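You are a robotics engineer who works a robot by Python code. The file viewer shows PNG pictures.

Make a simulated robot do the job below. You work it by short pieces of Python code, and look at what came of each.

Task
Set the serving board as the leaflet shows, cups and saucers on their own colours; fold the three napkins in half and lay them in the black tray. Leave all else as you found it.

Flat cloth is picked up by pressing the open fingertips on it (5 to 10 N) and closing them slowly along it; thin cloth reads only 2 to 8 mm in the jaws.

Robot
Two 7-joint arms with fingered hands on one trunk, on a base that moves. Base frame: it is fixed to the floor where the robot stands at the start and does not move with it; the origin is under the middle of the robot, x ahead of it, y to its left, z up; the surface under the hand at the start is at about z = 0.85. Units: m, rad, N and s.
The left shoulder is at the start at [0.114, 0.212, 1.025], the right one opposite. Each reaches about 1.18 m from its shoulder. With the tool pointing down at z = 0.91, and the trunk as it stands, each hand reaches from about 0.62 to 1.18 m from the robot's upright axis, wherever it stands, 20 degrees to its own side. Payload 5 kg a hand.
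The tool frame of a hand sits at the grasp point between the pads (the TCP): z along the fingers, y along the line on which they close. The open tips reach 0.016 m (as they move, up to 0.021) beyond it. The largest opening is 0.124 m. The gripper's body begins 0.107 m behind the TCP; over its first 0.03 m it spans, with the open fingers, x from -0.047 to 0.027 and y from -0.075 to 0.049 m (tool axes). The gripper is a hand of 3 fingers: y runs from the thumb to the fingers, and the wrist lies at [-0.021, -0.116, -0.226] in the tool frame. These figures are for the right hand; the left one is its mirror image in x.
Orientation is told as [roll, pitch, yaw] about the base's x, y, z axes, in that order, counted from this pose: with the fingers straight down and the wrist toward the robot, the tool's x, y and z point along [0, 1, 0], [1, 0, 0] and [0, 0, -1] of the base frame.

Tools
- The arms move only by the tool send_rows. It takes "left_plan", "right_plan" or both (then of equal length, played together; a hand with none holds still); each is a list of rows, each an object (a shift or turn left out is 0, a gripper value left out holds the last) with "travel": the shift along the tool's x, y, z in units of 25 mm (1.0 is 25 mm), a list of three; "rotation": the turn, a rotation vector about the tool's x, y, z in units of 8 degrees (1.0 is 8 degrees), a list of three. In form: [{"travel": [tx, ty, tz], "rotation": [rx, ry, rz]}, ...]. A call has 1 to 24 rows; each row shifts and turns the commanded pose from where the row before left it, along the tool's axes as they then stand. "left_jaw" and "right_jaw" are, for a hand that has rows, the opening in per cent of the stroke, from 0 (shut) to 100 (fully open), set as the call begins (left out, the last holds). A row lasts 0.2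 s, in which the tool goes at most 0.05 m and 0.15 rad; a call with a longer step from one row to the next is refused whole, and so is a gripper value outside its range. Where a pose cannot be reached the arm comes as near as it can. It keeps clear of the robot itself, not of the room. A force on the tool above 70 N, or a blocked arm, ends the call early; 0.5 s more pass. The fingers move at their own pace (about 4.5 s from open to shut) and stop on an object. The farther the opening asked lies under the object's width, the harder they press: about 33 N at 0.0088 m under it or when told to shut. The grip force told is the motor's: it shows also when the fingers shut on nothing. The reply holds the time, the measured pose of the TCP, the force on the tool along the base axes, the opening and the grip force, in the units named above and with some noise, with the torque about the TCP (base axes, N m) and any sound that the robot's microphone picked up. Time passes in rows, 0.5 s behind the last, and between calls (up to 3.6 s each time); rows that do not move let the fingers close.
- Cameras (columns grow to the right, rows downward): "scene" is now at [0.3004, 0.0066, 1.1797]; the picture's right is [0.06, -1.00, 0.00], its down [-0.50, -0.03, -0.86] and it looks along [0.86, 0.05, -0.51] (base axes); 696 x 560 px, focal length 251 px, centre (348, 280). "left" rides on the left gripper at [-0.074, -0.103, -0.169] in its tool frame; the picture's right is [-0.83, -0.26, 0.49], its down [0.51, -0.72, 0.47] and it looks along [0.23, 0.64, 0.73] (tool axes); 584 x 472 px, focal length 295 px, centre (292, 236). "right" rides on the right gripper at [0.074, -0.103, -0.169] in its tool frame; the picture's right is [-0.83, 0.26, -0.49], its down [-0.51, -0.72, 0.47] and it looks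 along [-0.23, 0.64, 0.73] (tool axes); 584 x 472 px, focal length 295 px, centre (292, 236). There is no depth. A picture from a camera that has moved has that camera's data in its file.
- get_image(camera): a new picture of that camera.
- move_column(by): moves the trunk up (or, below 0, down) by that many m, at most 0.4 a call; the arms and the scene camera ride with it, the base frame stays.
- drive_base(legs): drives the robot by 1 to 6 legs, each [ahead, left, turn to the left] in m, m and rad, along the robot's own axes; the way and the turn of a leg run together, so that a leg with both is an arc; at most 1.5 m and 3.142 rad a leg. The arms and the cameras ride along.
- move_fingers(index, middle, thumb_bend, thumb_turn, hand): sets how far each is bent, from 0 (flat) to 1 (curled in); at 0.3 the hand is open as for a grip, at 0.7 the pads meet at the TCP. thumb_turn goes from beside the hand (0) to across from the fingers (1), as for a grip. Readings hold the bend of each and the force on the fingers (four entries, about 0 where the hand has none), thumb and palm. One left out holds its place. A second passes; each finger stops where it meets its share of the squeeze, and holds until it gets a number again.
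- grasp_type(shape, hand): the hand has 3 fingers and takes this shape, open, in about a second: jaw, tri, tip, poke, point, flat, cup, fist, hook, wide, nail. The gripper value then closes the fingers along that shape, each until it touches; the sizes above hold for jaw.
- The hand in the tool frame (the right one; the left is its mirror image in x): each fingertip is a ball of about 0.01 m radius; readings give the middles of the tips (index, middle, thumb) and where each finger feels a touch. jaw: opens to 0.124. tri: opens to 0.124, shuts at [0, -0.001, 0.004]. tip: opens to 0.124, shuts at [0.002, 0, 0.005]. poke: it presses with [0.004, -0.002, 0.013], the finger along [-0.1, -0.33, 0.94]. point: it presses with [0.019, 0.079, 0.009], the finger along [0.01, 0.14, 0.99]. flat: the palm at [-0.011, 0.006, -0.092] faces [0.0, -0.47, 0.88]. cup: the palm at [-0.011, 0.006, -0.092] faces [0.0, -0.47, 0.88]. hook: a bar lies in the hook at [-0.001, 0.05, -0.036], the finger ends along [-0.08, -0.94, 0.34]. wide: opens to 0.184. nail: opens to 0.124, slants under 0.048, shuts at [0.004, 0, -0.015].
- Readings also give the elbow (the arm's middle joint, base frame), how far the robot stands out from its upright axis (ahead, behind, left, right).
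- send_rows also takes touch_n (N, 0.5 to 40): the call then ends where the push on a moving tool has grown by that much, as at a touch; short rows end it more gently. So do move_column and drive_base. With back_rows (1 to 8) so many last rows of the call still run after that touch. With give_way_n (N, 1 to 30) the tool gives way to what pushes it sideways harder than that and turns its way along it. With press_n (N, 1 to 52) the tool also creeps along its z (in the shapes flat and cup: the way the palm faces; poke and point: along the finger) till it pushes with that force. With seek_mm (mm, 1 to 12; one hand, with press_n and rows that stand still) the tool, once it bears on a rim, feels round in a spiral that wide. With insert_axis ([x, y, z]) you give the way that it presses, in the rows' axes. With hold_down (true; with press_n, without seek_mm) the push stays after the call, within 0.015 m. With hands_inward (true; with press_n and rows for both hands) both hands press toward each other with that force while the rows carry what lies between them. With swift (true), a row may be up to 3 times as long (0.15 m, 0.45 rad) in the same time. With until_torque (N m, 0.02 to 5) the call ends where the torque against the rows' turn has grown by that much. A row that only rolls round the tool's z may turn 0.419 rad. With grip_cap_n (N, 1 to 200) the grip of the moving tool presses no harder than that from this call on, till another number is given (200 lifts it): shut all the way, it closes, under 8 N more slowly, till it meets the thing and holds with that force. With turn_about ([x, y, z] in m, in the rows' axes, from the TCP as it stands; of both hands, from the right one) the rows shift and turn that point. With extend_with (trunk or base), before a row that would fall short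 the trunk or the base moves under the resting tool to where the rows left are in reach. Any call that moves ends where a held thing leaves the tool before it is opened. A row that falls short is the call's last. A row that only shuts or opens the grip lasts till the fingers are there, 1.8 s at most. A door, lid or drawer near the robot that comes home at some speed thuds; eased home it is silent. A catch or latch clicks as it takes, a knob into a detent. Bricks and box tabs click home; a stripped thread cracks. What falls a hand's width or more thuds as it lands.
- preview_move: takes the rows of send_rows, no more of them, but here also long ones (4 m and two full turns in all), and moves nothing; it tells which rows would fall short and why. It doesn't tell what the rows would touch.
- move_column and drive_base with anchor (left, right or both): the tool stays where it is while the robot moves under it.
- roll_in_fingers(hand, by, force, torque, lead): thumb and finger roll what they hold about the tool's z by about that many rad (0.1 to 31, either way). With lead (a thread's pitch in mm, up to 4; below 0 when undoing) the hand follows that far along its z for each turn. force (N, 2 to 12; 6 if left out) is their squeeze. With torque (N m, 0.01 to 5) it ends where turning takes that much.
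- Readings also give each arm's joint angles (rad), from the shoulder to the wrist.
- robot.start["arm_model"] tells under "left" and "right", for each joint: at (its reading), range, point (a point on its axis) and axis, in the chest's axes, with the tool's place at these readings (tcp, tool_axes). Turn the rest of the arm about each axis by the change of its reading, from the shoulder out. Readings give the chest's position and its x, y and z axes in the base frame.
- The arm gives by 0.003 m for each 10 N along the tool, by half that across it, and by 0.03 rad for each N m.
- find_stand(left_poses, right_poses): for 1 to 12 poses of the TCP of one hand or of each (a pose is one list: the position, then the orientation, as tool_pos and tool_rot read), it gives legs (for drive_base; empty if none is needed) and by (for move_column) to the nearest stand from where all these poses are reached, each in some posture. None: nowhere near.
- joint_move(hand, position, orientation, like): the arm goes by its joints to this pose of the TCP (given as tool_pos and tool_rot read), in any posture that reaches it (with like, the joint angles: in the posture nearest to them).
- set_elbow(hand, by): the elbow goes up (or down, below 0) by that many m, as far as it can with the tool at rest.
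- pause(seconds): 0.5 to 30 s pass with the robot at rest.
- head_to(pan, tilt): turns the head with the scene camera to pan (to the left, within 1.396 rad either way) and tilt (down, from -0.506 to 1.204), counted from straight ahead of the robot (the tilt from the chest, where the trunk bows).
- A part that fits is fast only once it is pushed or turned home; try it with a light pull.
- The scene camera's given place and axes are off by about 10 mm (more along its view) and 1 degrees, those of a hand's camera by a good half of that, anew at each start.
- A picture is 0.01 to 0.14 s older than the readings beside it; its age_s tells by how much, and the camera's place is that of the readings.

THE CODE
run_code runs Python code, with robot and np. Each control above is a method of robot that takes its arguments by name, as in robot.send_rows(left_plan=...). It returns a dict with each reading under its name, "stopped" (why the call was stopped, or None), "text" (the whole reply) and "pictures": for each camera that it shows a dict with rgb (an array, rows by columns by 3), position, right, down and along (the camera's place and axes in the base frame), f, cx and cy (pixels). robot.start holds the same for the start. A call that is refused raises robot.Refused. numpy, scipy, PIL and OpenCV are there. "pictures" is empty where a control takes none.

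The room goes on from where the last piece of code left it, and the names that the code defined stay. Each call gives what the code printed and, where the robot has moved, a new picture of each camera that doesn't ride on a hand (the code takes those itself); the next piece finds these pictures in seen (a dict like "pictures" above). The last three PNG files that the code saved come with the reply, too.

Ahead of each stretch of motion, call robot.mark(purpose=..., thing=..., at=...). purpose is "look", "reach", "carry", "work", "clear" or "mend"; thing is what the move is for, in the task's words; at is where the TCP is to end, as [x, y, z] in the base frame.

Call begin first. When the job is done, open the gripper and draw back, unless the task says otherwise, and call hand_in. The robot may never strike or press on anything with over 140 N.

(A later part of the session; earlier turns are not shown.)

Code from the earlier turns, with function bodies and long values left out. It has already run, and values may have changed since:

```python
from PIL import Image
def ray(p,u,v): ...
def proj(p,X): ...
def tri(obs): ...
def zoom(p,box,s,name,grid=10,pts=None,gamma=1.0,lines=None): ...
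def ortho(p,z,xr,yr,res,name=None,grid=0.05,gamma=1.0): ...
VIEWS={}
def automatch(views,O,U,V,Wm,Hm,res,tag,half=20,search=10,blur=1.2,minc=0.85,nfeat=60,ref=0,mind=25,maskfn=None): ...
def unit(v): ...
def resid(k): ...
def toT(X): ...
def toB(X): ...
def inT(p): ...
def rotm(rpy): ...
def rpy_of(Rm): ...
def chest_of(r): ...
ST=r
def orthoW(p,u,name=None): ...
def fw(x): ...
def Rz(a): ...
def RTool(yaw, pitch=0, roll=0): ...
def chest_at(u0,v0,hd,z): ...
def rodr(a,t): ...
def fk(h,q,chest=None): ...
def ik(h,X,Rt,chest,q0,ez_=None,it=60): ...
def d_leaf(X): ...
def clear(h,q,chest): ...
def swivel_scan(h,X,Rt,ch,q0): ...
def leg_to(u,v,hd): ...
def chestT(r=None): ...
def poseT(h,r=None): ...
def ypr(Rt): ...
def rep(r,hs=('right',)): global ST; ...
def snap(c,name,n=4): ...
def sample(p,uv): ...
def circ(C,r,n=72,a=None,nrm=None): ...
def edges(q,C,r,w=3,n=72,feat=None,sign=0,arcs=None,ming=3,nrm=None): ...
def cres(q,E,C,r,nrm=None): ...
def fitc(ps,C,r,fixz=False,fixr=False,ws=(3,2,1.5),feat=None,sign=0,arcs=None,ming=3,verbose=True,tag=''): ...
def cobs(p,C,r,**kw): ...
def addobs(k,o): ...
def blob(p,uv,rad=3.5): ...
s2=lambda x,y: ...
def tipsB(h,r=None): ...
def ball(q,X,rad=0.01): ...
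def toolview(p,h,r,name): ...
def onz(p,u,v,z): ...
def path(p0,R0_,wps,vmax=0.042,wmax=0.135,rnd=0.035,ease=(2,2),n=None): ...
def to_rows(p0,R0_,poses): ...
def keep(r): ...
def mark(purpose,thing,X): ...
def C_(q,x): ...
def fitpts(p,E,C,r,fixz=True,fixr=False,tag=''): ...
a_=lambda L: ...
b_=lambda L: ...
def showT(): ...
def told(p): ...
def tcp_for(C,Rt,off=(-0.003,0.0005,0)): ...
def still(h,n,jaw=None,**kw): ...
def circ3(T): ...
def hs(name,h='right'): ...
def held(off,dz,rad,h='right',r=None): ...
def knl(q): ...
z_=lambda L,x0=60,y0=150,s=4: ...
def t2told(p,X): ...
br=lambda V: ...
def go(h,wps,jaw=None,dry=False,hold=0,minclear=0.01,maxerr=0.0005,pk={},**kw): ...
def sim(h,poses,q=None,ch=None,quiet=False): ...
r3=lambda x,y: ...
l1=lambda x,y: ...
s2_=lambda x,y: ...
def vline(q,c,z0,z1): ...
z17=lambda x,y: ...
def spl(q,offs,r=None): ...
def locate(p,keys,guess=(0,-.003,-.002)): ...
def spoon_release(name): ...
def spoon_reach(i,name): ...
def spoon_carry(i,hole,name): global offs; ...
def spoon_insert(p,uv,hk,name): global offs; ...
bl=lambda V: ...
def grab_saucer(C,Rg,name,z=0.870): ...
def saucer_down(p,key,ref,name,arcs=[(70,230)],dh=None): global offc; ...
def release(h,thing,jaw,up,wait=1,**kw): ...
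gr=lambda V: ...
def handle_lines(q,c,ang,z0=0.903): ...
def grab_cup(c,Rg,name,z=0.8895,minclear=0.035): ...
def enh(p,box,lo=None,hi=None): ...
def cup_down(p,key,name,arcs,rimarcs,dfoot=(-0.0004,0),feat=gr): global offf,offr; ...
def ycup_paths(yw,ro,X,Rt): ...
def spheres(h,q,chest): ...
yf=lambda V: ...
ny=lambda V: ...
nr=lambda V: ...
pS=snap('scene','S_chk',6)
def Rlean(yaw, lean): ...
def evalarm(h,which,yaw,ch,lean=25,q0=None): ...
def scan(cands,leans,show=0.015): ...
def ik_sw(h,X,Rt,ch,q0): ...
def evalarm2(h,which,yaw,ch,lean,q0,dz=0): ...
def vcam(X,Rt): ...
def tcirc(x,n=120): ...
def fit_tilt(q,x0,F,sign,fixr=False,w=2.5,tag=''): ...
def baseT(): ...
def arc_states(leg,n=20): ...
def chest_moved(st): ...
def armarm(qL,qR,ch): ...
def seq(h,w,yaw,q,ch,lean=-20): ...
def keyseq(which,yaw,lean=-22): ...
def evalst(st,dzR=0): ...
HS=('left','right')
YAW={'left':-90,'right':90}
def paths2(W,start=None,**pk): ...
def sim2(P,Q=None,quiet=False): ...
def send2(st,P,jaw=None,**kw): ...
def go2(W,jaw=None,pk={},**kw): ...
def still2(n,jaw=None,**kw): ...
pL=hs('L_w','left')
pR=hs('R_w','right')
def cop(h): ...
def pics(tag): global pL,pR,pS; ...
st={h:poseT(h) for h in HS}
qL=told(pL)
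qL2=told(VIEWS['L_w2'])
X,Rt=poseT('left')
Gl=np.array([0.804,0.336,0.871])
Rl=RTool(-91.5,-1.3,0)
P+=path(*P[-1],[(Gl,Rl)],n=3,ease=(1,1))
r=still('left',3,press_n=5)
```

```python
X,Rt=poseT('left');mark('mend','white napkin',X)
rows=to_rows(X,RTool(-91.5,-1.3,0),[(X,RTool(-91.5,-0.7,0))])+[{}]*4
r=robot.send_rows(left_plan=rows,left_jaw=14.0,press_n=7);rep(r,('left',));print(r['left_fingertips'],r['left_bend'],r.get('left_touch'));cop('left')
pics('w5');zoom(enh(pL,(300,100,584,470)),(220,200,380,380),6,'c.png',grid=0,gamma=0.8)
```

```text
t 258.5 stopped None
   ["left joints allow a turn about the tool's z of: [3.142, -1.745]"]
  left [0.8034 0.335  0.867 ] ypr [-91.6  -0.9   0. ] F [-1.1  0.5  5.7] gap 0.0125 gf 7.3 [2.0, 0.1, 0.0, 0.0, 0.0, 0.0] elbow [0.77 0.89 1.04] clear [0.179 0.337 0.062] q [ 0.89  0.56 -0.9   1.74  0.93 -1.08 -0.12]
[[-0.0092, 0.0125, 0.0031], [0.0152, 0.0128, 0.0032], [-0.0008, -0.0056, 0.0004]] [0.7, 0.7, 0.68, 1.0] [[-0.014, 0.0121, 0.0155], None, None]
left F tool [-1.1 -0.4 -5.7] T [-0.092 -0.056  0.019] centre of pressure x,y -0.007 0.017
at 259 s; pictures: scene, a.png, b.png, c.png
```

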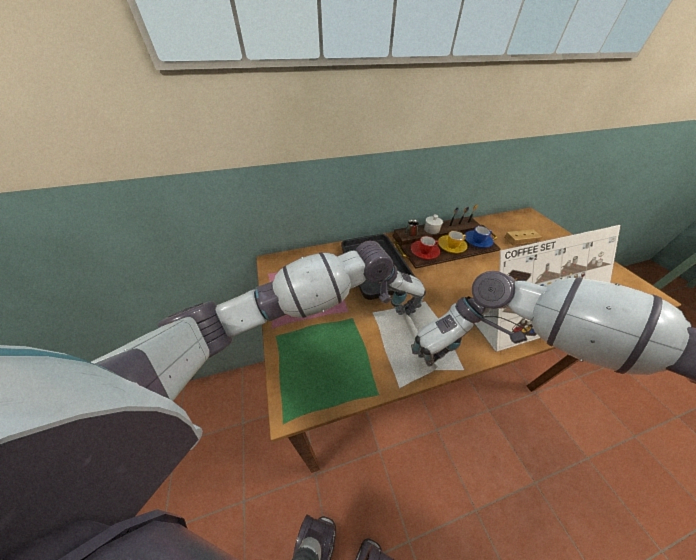

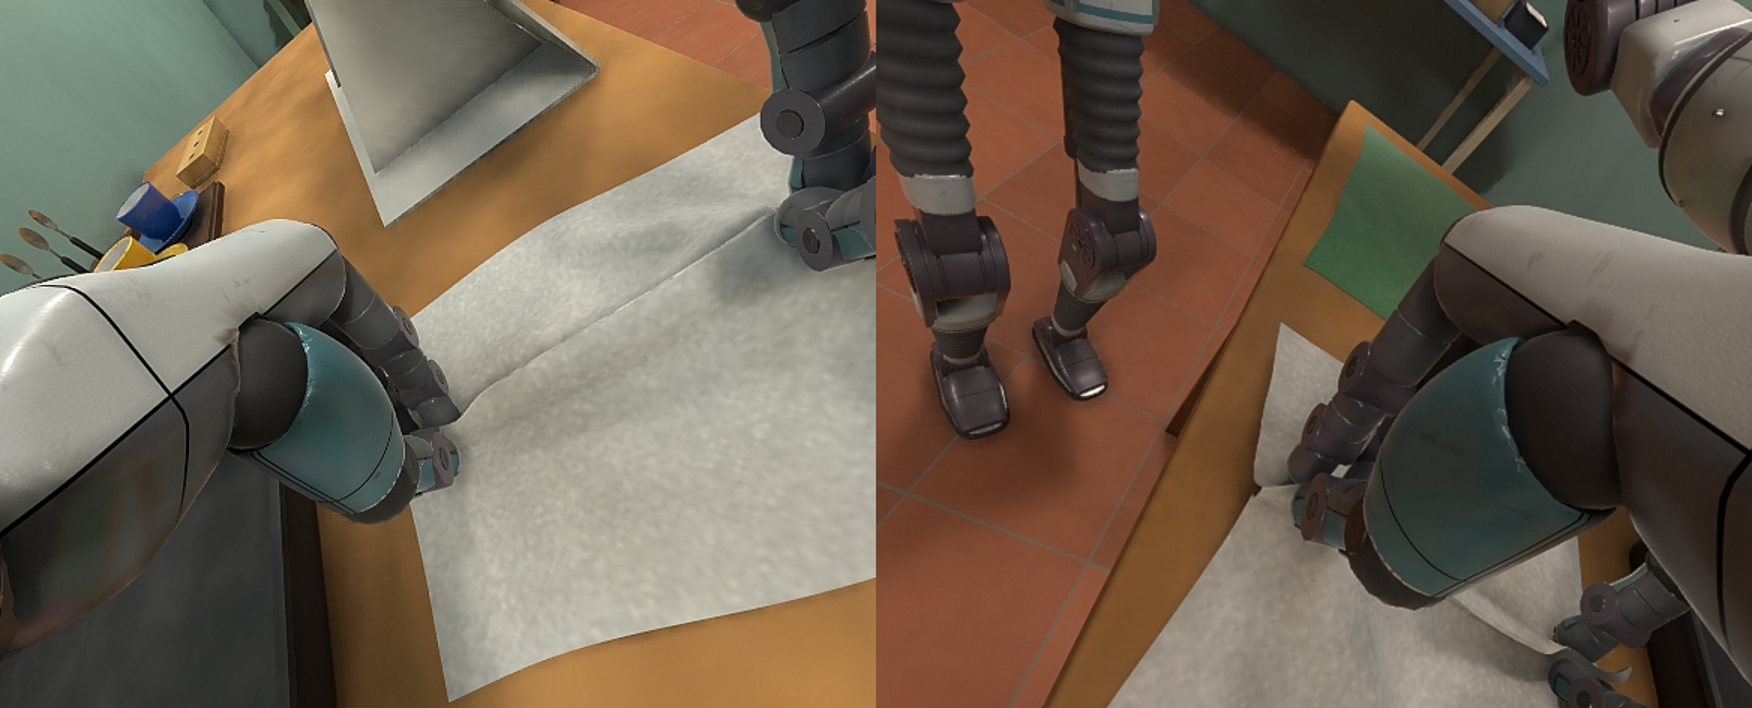

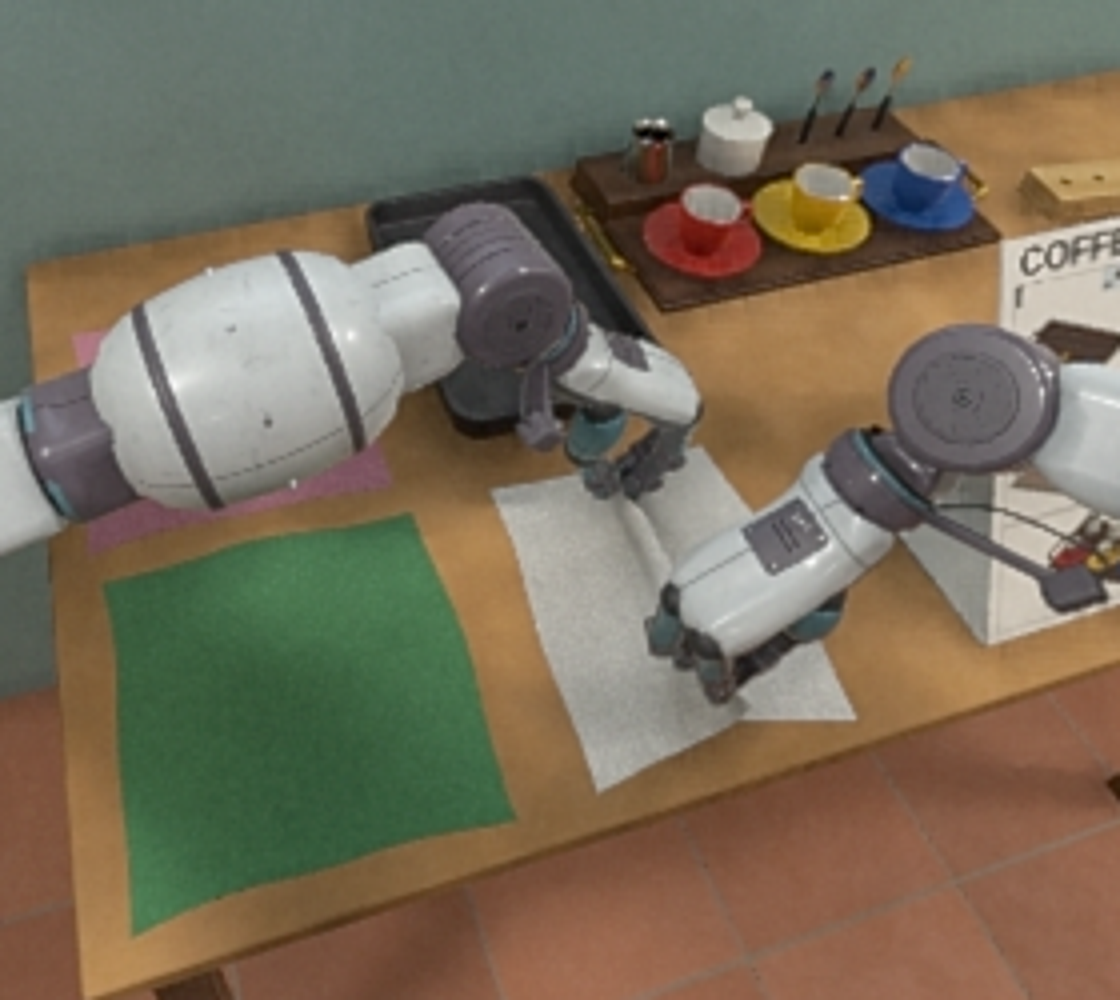

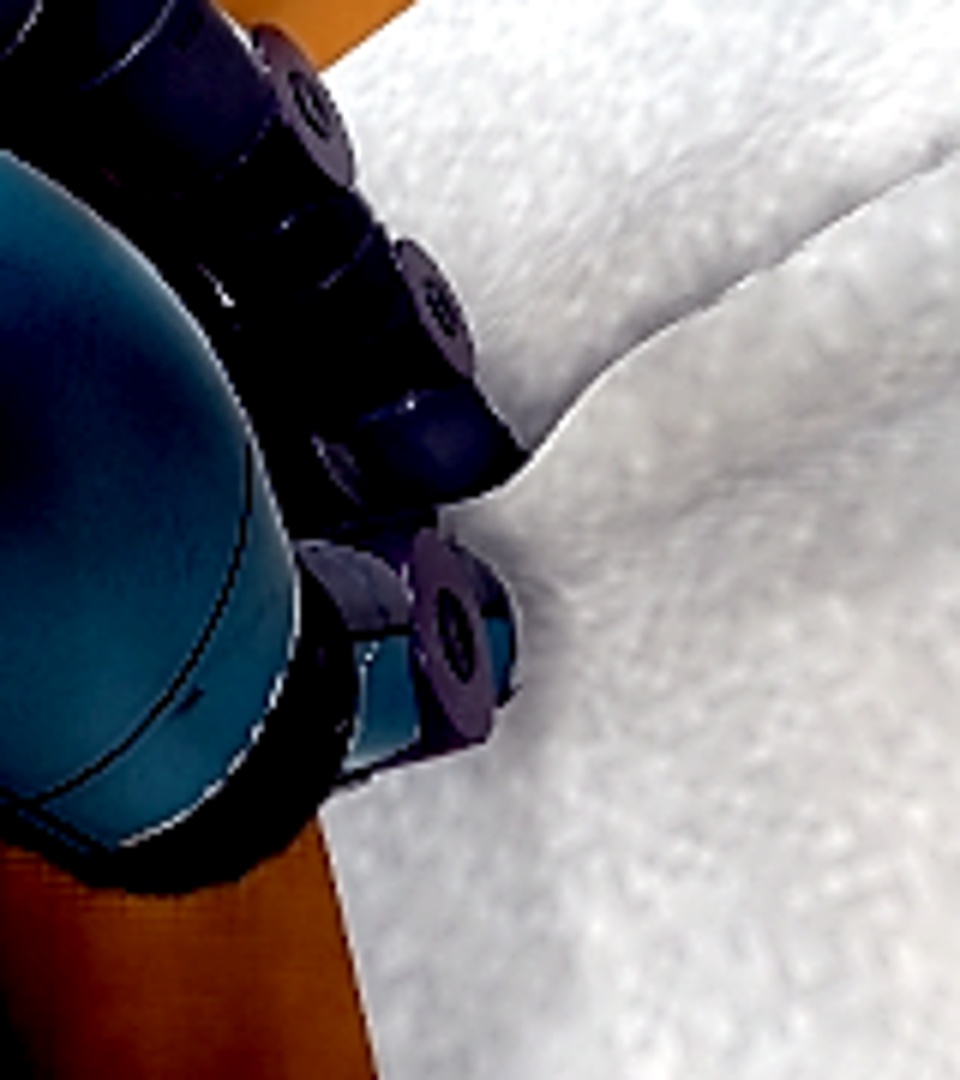

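```python
r=still('left',3,jaw=0,press_n=5);print(r['left_bend'],r.get('left_touch'))
X,Rt=poseT('left');Xr,Rr=poseT('right');T_=np.array([X[0],X[1]+0.004,Xr[2]+0.006])
mark('mend','white napkin',T_)
r=go('left',[(T_,RTool(-91.5))],pk=dict(vmax=0.011,ease=(2,0)));print(r['left_fingertips'])
pics('w6');zoom(enh(pL,(300,100,584,470)),(220,200,380,380),6,'c.png',grid=0,gamma=0.8)
```

```text
t 260.2 stopped None
   ["left joints allow a turn about the tool's z of: [3.142, -1.745]"]
  left [0.8026 0.3356 0.8681] ypr [-91.6  -0.9  -0.1] F [-2.8  0.7  4.9] gap 0.0038 gf 32.9 [0.2, 0.0, 0.1, 0.0, 0.0, 0.0] elbow [0.77 0.89 1.04] clear [0.177 0.338 0.064] q [ 0.89  0.56 -0.9   1.75  0.93 -1.09 -0.12]
  tips [[-0.0024, 0.0107, 0.0039], [0.0145, 0.0082, 0.0028], [0.0009, -0.0073, 0.0012]]
[0.7, 0.71, 0.69, 1.0] None
  sim rows 4 clear leaflet/wall/table [0.173 0.337 0.066] at [3 0 0] err 0.0000 margin 0.73 q [ 0.92  0.58 -0.89  1.78  0.95 -1.14 -0.09] elbow [0.77 0.89 1.05]
t 261.6 stopped None
   ["left joints allow a turn about the tool's z of: [3.142, -1.222]"]
  left [0.8042 0.3396 0.8901] ypr [-91.5   0.    0.2] F [-0.3  0.4 -0.4] gap 0.0035 gf 32.8 [0.0, 0.0, 0.1, 0.1, 0.0, 0.1] elbow [0.77 0.89 1.05] clear [0.174 0.337 0.086] q [ 0.91  0.57 -0.89  1.78  0.94 -1.13 -0.1 ]
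[[-0.0038, 0.0101, 0.0037], [0.0145, 0.0082, 0.0028], [0.0008, -0.0073, 0.0007]]
at 262 s; pictures: scene, a.png, b.png, c.png
```

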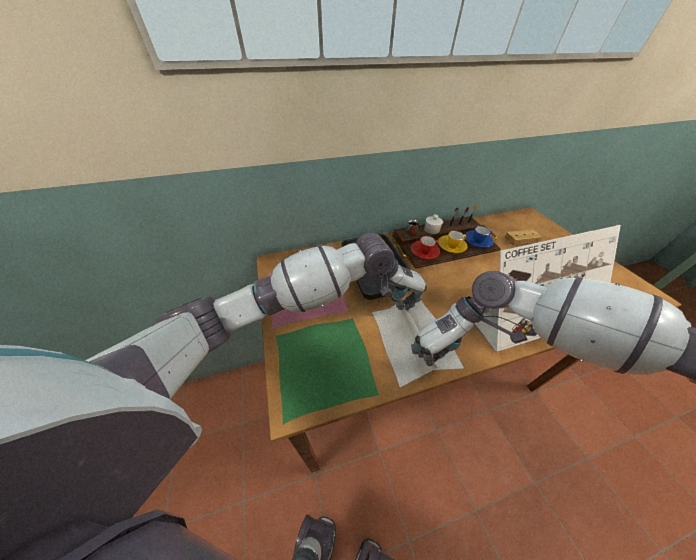

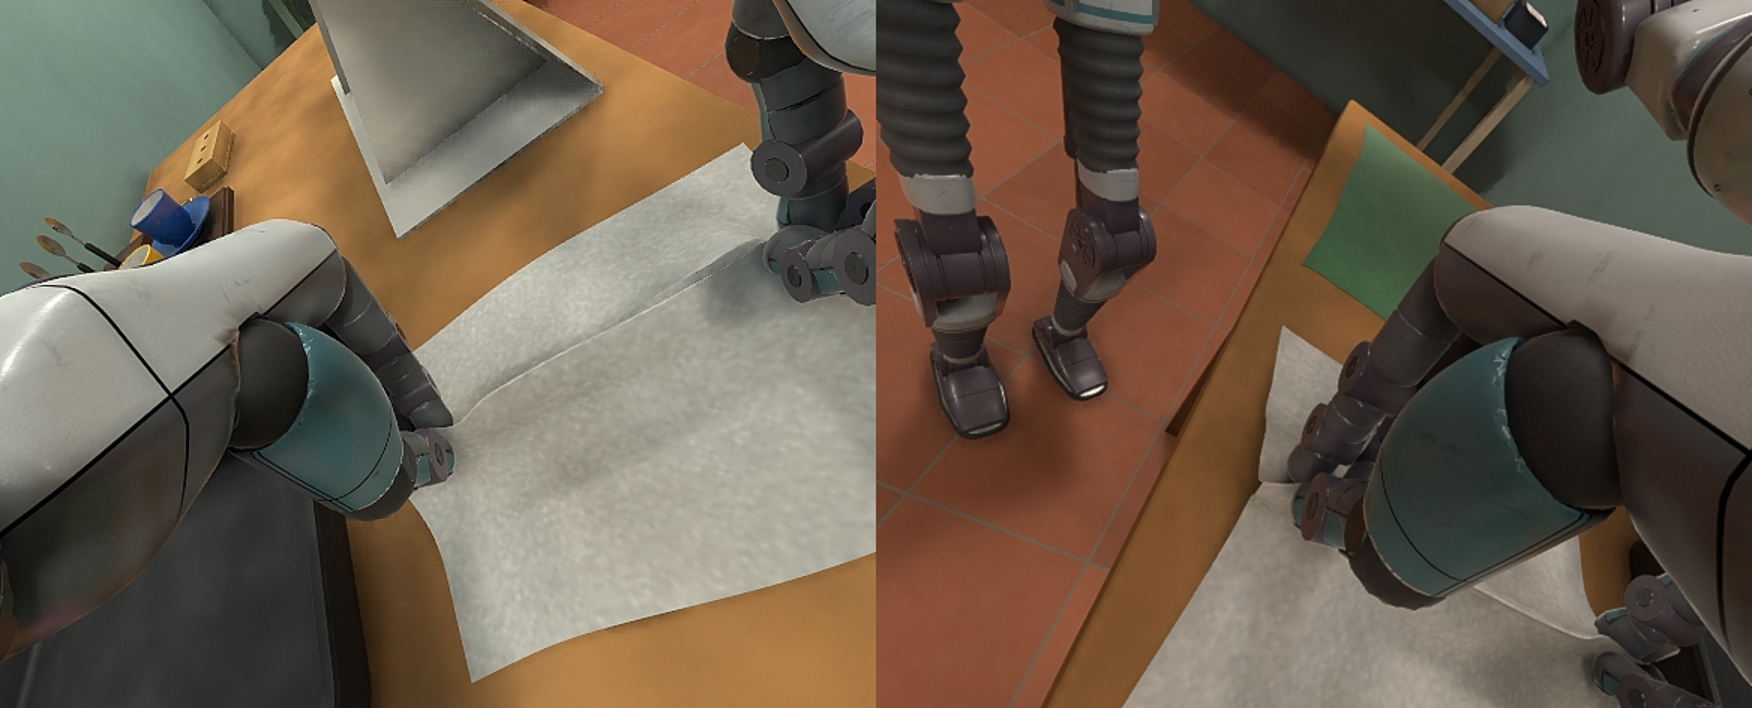

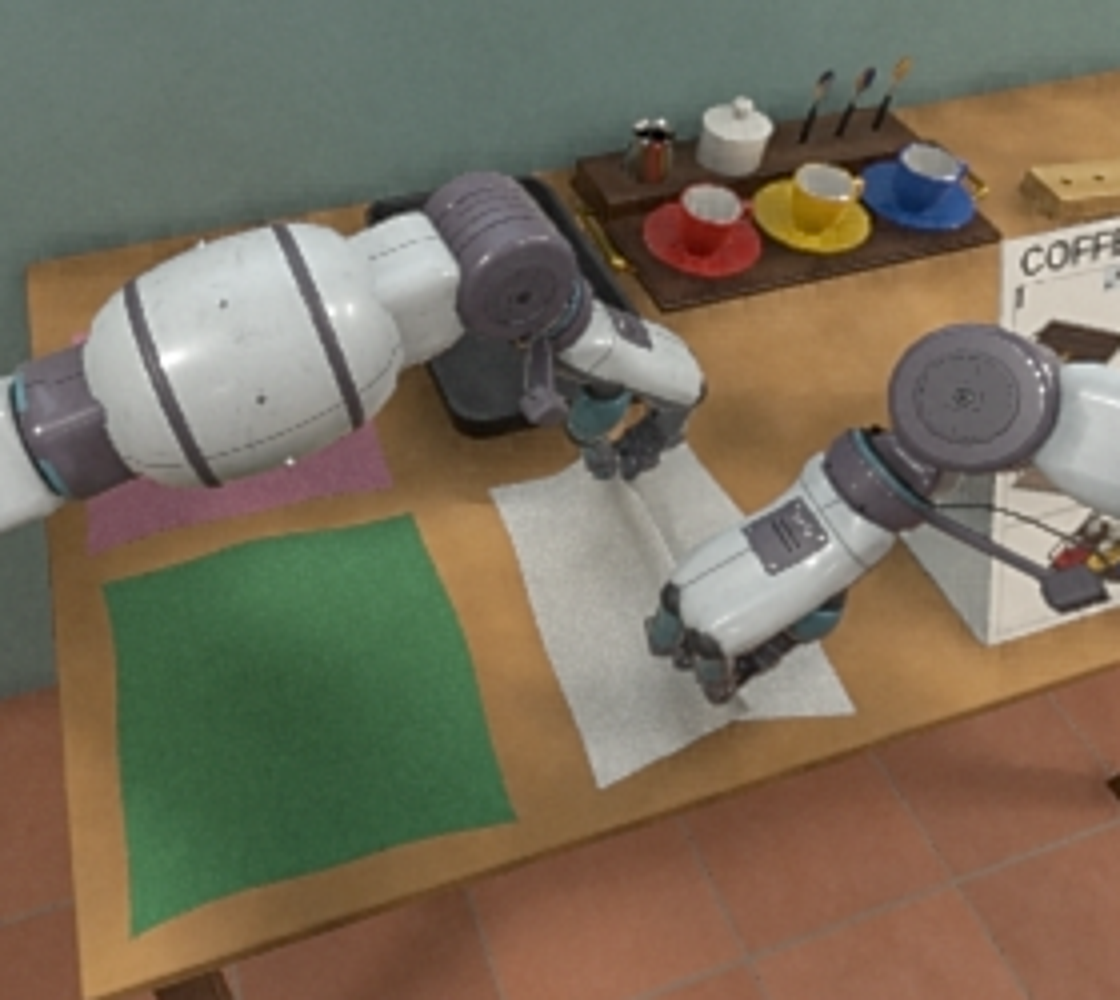

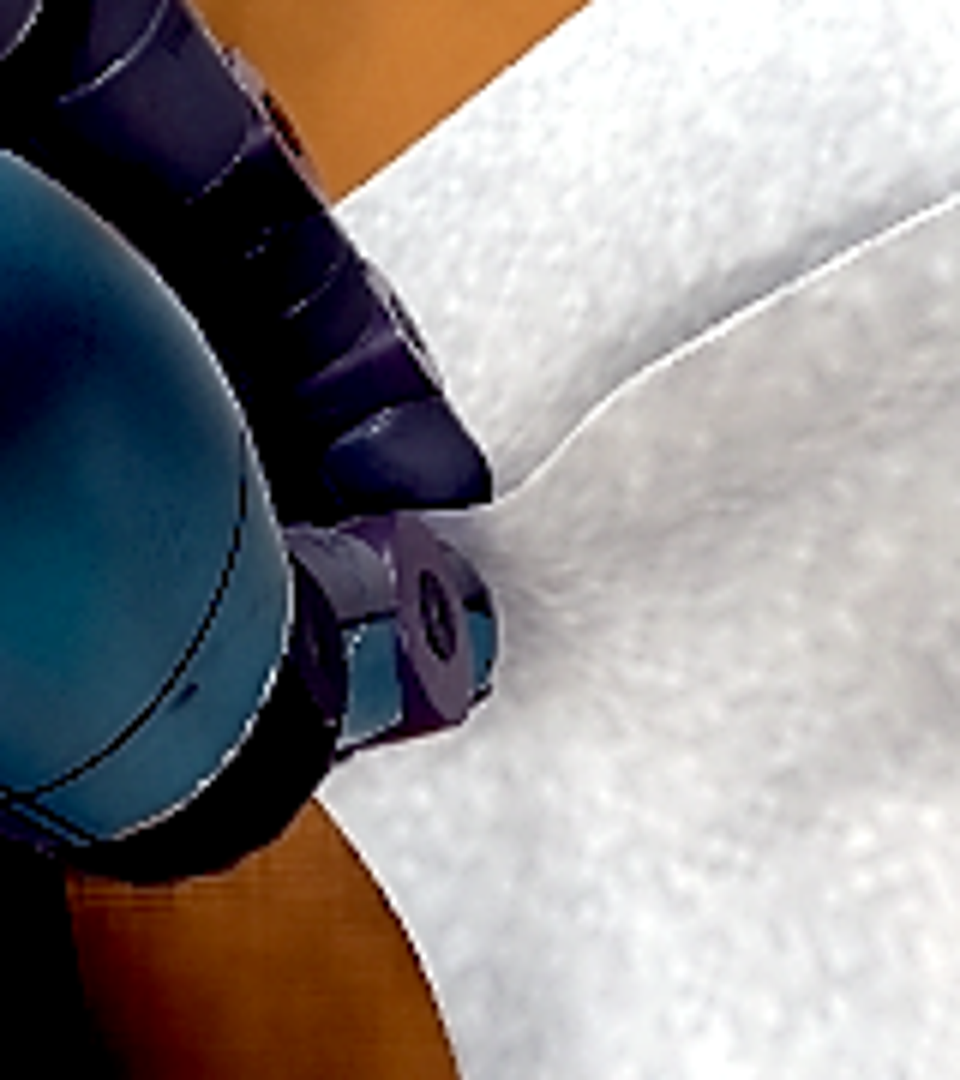

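```python
st={h:poseT(h) for h in HS};mark('work','white napkin',st['right'][0]+[0,0,0.13])
r=go2({h:[(st[h][0]+[0.012 if h=='right' else 0.011,0,0.13],RTool(YAW[h]))] for h in HS},pk=dict(vmax=0.02,ease=(2,2)))
for h in HS:print(ST[h+'_fingertips'])
pics('w7')
```

```text
sim2 rows 9 L [0.15  0.325 0.092] R [0.072 0.534 0.089] arm-arm 0.097 err 0.0000 margin 0.58 q4 [1.87, 1.93] elbows z [1.09, 1.3]
t 264.0 stopped None
   ["left joints allow a turn about the tool's z of: [3.142, -1.222]", "right joints allow a turn about the tool's z of: [3.491, -1.745]"]
  left [0.8155 0.3391 1.0205] ypr [-90.    0.3   0.1] F [-0.3  0.4  0. ] gap 0.0035 gf 33.6 [0.1, 0.0, 0.0, 0.1, 0.0, 0.0] elbow [0.81 0.87 1.09] clear [0.149 0.326 0.158] q [ 1.05  0.58 -0.83  1.87  1.03 -1.32  0.01]
  right [0.629  0.3531 1.0173] ypr [89.8  0.2  0. ] F [0.4 0.  0. ] gap 0.0 gf 33.2 [0.1, 0.0, 0.1, 0.1, 0.0, 0.1] elbow [0.25 0.06 1.3 ] clear [0.118 0.535 0.213] q [ 1.63  0.81 -1.62  1.93  2.01 -1.18 -1.22]
[[-0.0038, 0.0101, 0.0037], [0.0145, 0.0082, 0.0028], [0.0008, -0.0073, 0.0007]]
[[0.0079, -0.002, 0.0024], [-0.0152, -0.0059, 0.0009], [0.0003, -0.0161, 0.0021]]
at 264 s; pictures: scene, a.png, b.png
```

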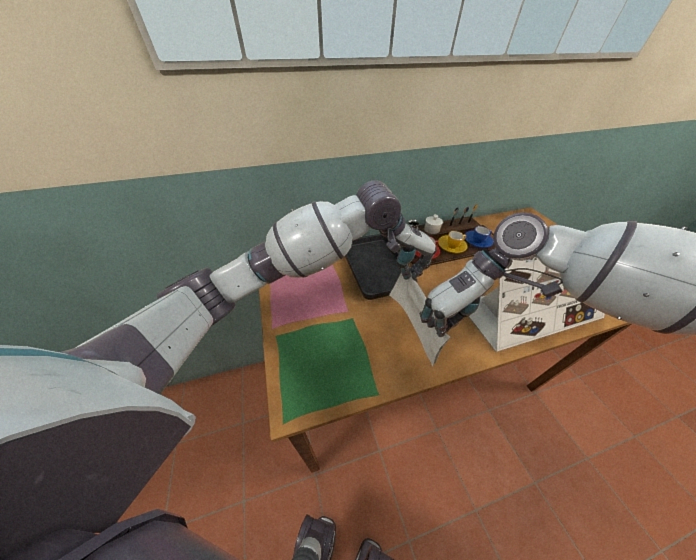

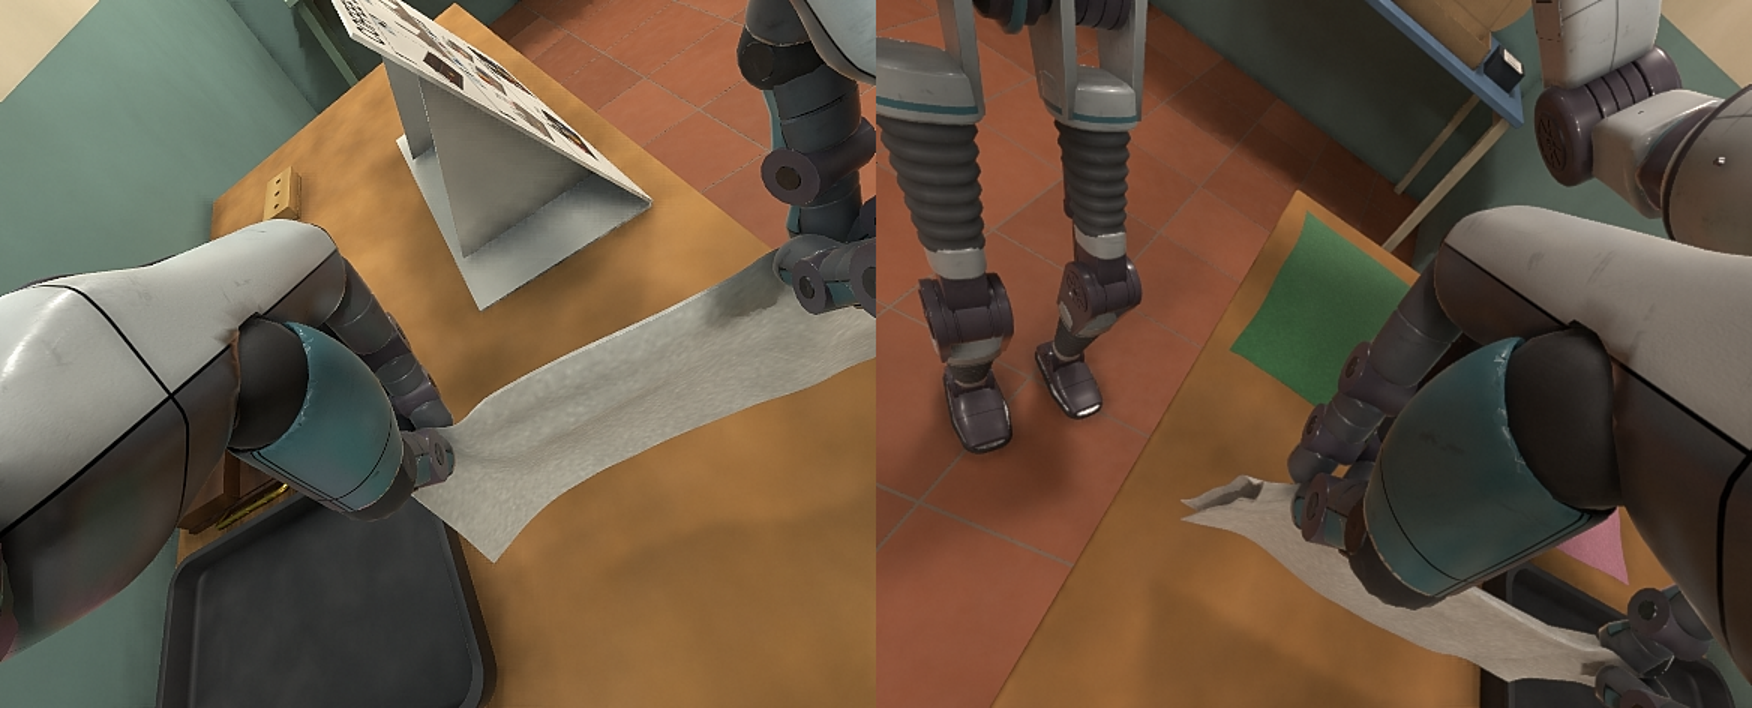

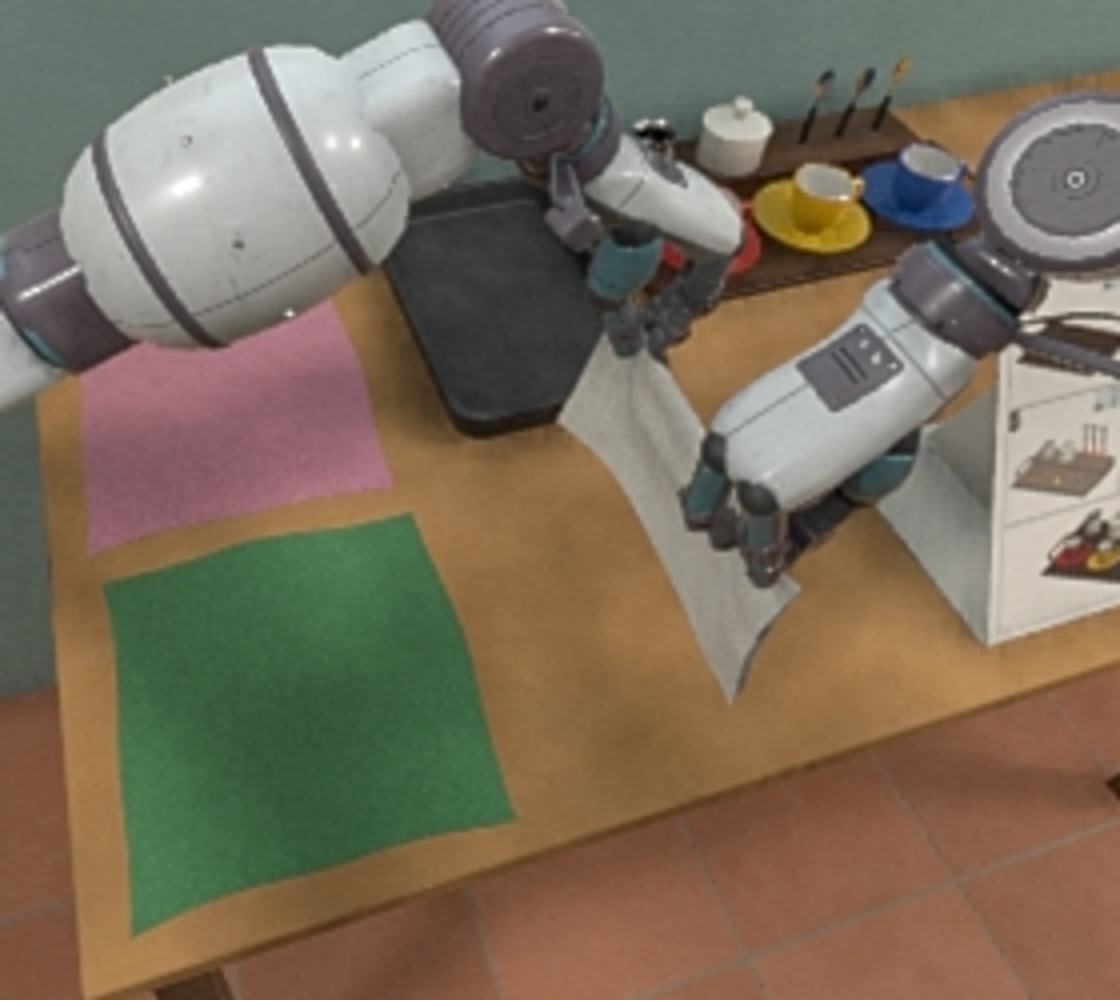

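```python
qL=told(pL);qR=told(pR);qS=inT(pS)
print('near left-flap',tri([(qR,203.5,333.5),(qS,433.3,365.5)]));print('near right-flap',tri([(qR,203.5,346),(qS,433.3,365.5)]))
print('far left-flap',tri([(qL,330,374.7),(qS,389.3,295.8)]))
print('near top',tri([(qR,1240/1.5-584,476/1.5),(qS,250+800/4,190+590/4)]))
for x,y in[(560,495),(650,452),(740,411),(820,385)]:
    o,d=ray(qL,x/1.5,y/1.5);print((o+d*(0.342-o[1])/d[1]).round(3))
zoom(pR,(180,290,330,400),7,'a.png',grid=10,gamma=0.8)
ortho(qL,0.852,(0.85,1.25),(0.2,0.5),0.0005,'b.png',grid=0.02,gamma=0.55)
q=told(VIEWS['R_chk']);ortho(q,0.852,(0.85,1.25),(0.2,0.5),0.0005,'c.png',grid=0.02,gamma=0.55)
Image.fromarray(np.concatenate([np.array(Image.open('b.png')),np.array(Image.open('c.png'))],1)).save('b.png')
```

```text
near left-flap (array([0.5941, 0.3516, 0.895 ]), [[2.5, 0.3], [0.6, 0.8]])
near right-flap (array([0.5999, 0.3452, 0.8815]), [[1.2, 0.1], [0.3, 0.4]])
far left-flap (array([0.8444, 0.3713, 0.9032]), [[-0.0, 0.0], [0.0, 0.0]])
near top (array([0.5999, 0.3349, 1.0099]), [[10.3, 1.7], [1.6, 2.4]])
[0.792 0.342 0.875]
[0.725 0.342 0.875]
[0.664 0.342 0.871]
[0.611 0.342 0.849]
at 264 s; pictures: a.png, c.png, b.png
```

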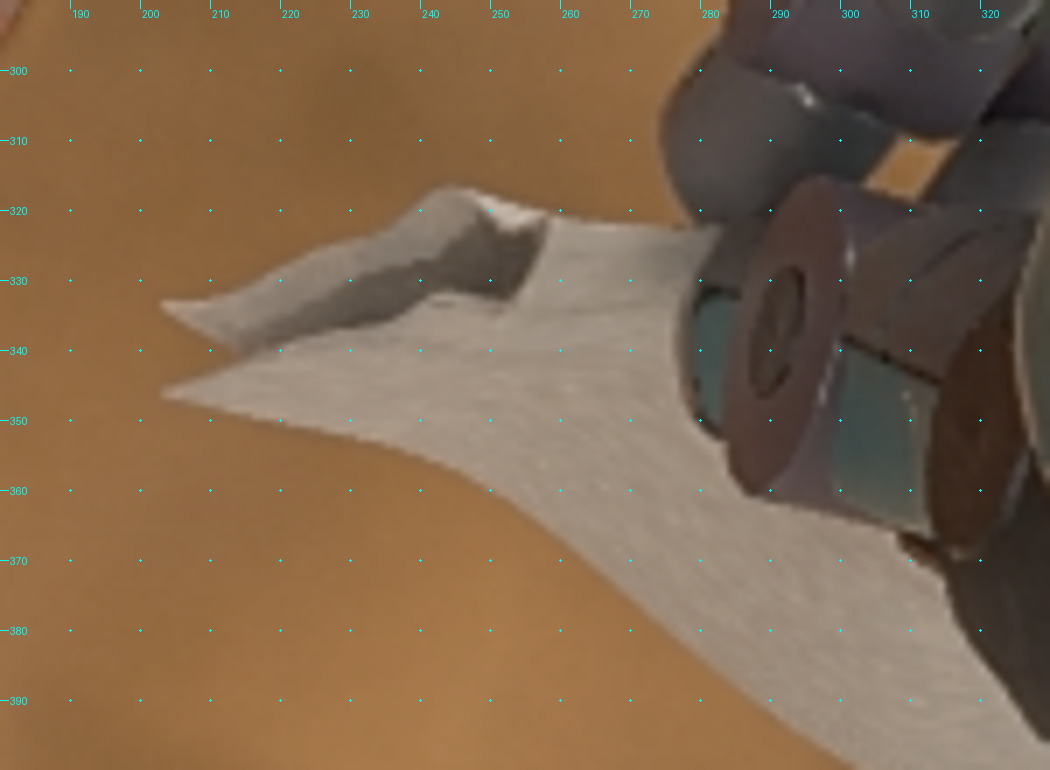

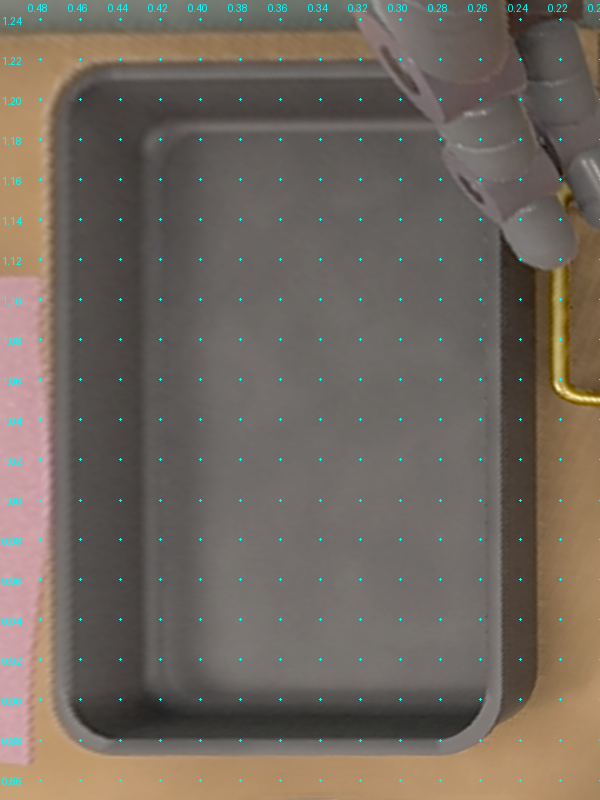

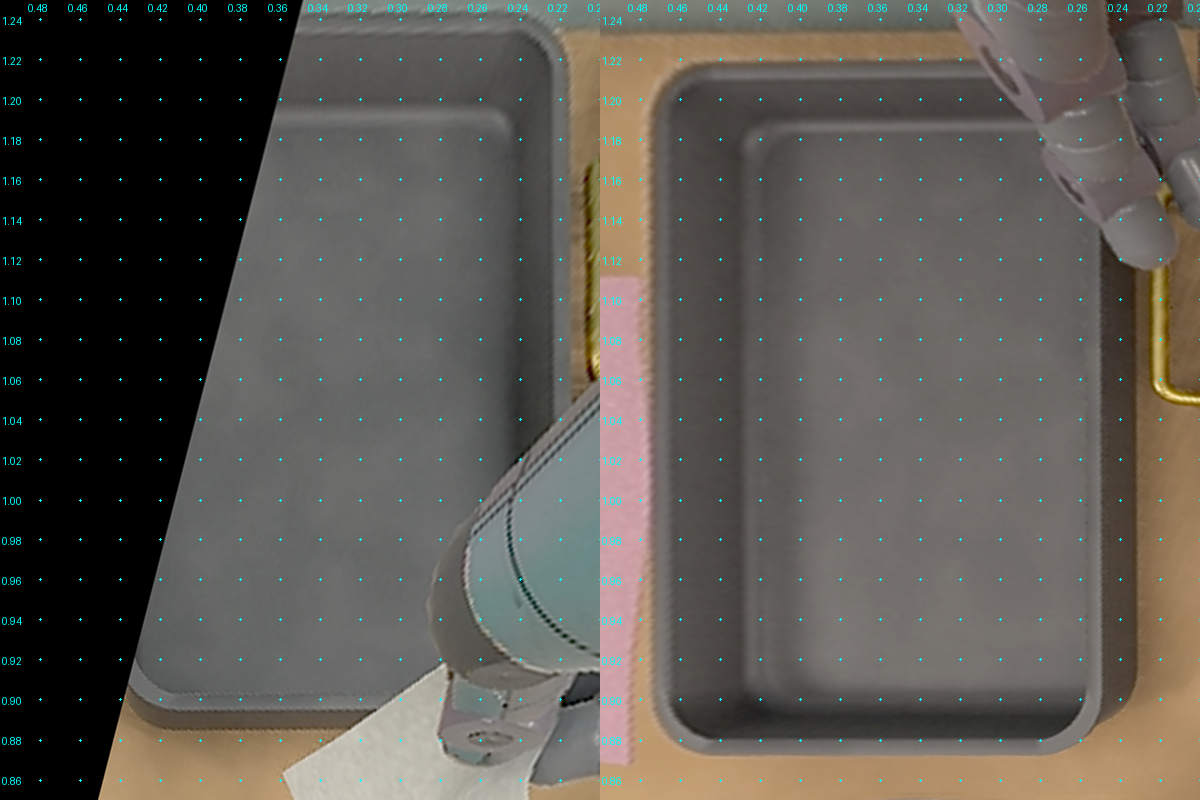

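```python
Xr,Rr=poseT('right')
def onu(q,x,y,u):
    o,d=ray(q,x,y);return o+d*(u-o[0])/d[0]
for n,(x,y,du) in dict(DIP=(810,290,0.026),PIP=(866,270,0.027),thIP=(785,178,0.012),thMP=(755,48,0.014),tipedge=(772,270,0.016)).items():
    print(n,(Rr.T@(onu(qL,x/1.5,y/1.5,Xr[0]+du)-Xr)).round(3))
print('right flap far corner',onu(qR,419,453,0.845),onu(qR,419,453,0.80))
def layW(du,pts,pin):
    # pts: (v of pinch, z of left TCP, lean)
    return {h:[(np.array([du[h],v+pin[h][0],z+pin[h][1]]),Rlean(YAW[h],l)) for v,z,l in pts] for h in HS}
pin={'right':(0.010,-0.004),'left':(0.0015,0)};UT={'right':0.947,'left':1.1335}
for lean in(0,-8,-14):
    st,P=paths2(layW(UT,[(0.47,1.02,0),(0.44,0.975,0),(0.345,0.90,lean),(0.295,0.873,lean)],pin));sim2(P)
```

```text
DIP [-0.026  0.009 -0.005]
PIP [-0.027  0.026 -0.034]
thIP [-0.012 -0.024 -0.026]
thMP [-0.014 -0.039 -0.071]
tipedge [-0.016 -0.02   0.023]
right flap far corner [0.845  0.3327 0.9065] [0.8    0.3219 0.9483]
  sim2 rows 16 L [0.158 0.018 0.069] R [0.023 0.217 0.065] arm-arm 0.096 err 0.0000 margin 0.34 q4 [0.45, 0.37] elbows z [1.18, 1.22]
  sim2 rows 16 L [0.158 0.018 0.061] R [0.032 0.222 0.061] arm-arm 0.096 err 0.0000 margin 0.41 q4 [0.57, 0.58] elbows z [1.15, 1.23]
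  sim2 rows 16 L [0.158 0.018 0.055] R [0.045 0.222 0.055] arm-arm 0.096 err 0.0000 margin 0.43 q4 [0.61, 0.68] elbows z [1.13, 1.24]
at 264 s; pictures: none, as the robot has not moved
```

```python
pin={'right':(0.010,-0.006),'left':(0.0015,0)}
W1=layW(UT,[(0.475,1.025,0)],pin);W2=layW(UT,[(0.445,0.975,-4),(0.345,0.905,-12)],pin)
st,P1=paths2({h:[((poseT(h)[0]+W1[h][0][0])/2+[0,0.03,0.012],RTool(YAW[h]))]+W1[h] for h in HS},vmax=0.032,ease=(3,3),rnd=0.05)
_,P2=paths2(W2,{h:P1[h][-1] for h in HS},vmax=0.018,ease=(1,2))
mark('carry','white napkin',W2['right'][-1][0])
r=send2(st,{h:P1[h]+P2[h] for h in HS})
def pics(tag,box=(290,190,490,340),s=6):
    global pL,pR,pS
    pL=hs('L_'+tag,'left');pR=hs('R_'+tag,'right');pS=snap('scene','S_'+tag,4)
    Image.fromarray(np.concatenate([pL['rgb'],pR['rgb']],1)).resize((1752,708),Image.BICUBIC).save('a.png')
    zoom(pS,box,s,'b.png',grid=0,gamma=0.85)
pics('w8')
```

```text
sim2 rows 26 L [0.155 0.018 0.089] R [0.071 0.22  0.087] arm-arm 0.096 err 0.0000 margin 0.45 q4 [0.84, 0.82] elbows z [1.12, 1.25]
t 270.8 stopped None
   ["left joints allow a turn about the tool's z of: [0.349, -1.222]", "right joints allow a turn about the tool's z of: [3.491, -0.524]"]
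  left [1.1331 0.3464 0.905 ] ypr [-89.7 -11.9  -0.1] F [0.2 0.4 0.2] gap 0.0013 gf 33.3 [0.0, 0.0, 0.1, 0.1, 0.1, 0.0] elbow [0.82 0.79 1.12] clear [0.415 0.025 0.09 ] q [ 1.16  0.44 -0.63  0.85  1.43 -1.04 -0.99]
  right [0.9468 0.3559 0.9004] ypr [90.2 11.7 -0.3] F [-0.5 -0.3 -0.1] gap 0.0 gf 32.6 [0.0, 0.0, 0.0, 0.0, 0.1, 0.0] elbow [0.54 0.25 1.25] clear [0.07  0.226 0.089] q [ 1.57  0.06 -1.66  0.83  1.92 -1.3  -1.53]
at 272 s; pictures: scene, a.png, b.png
```

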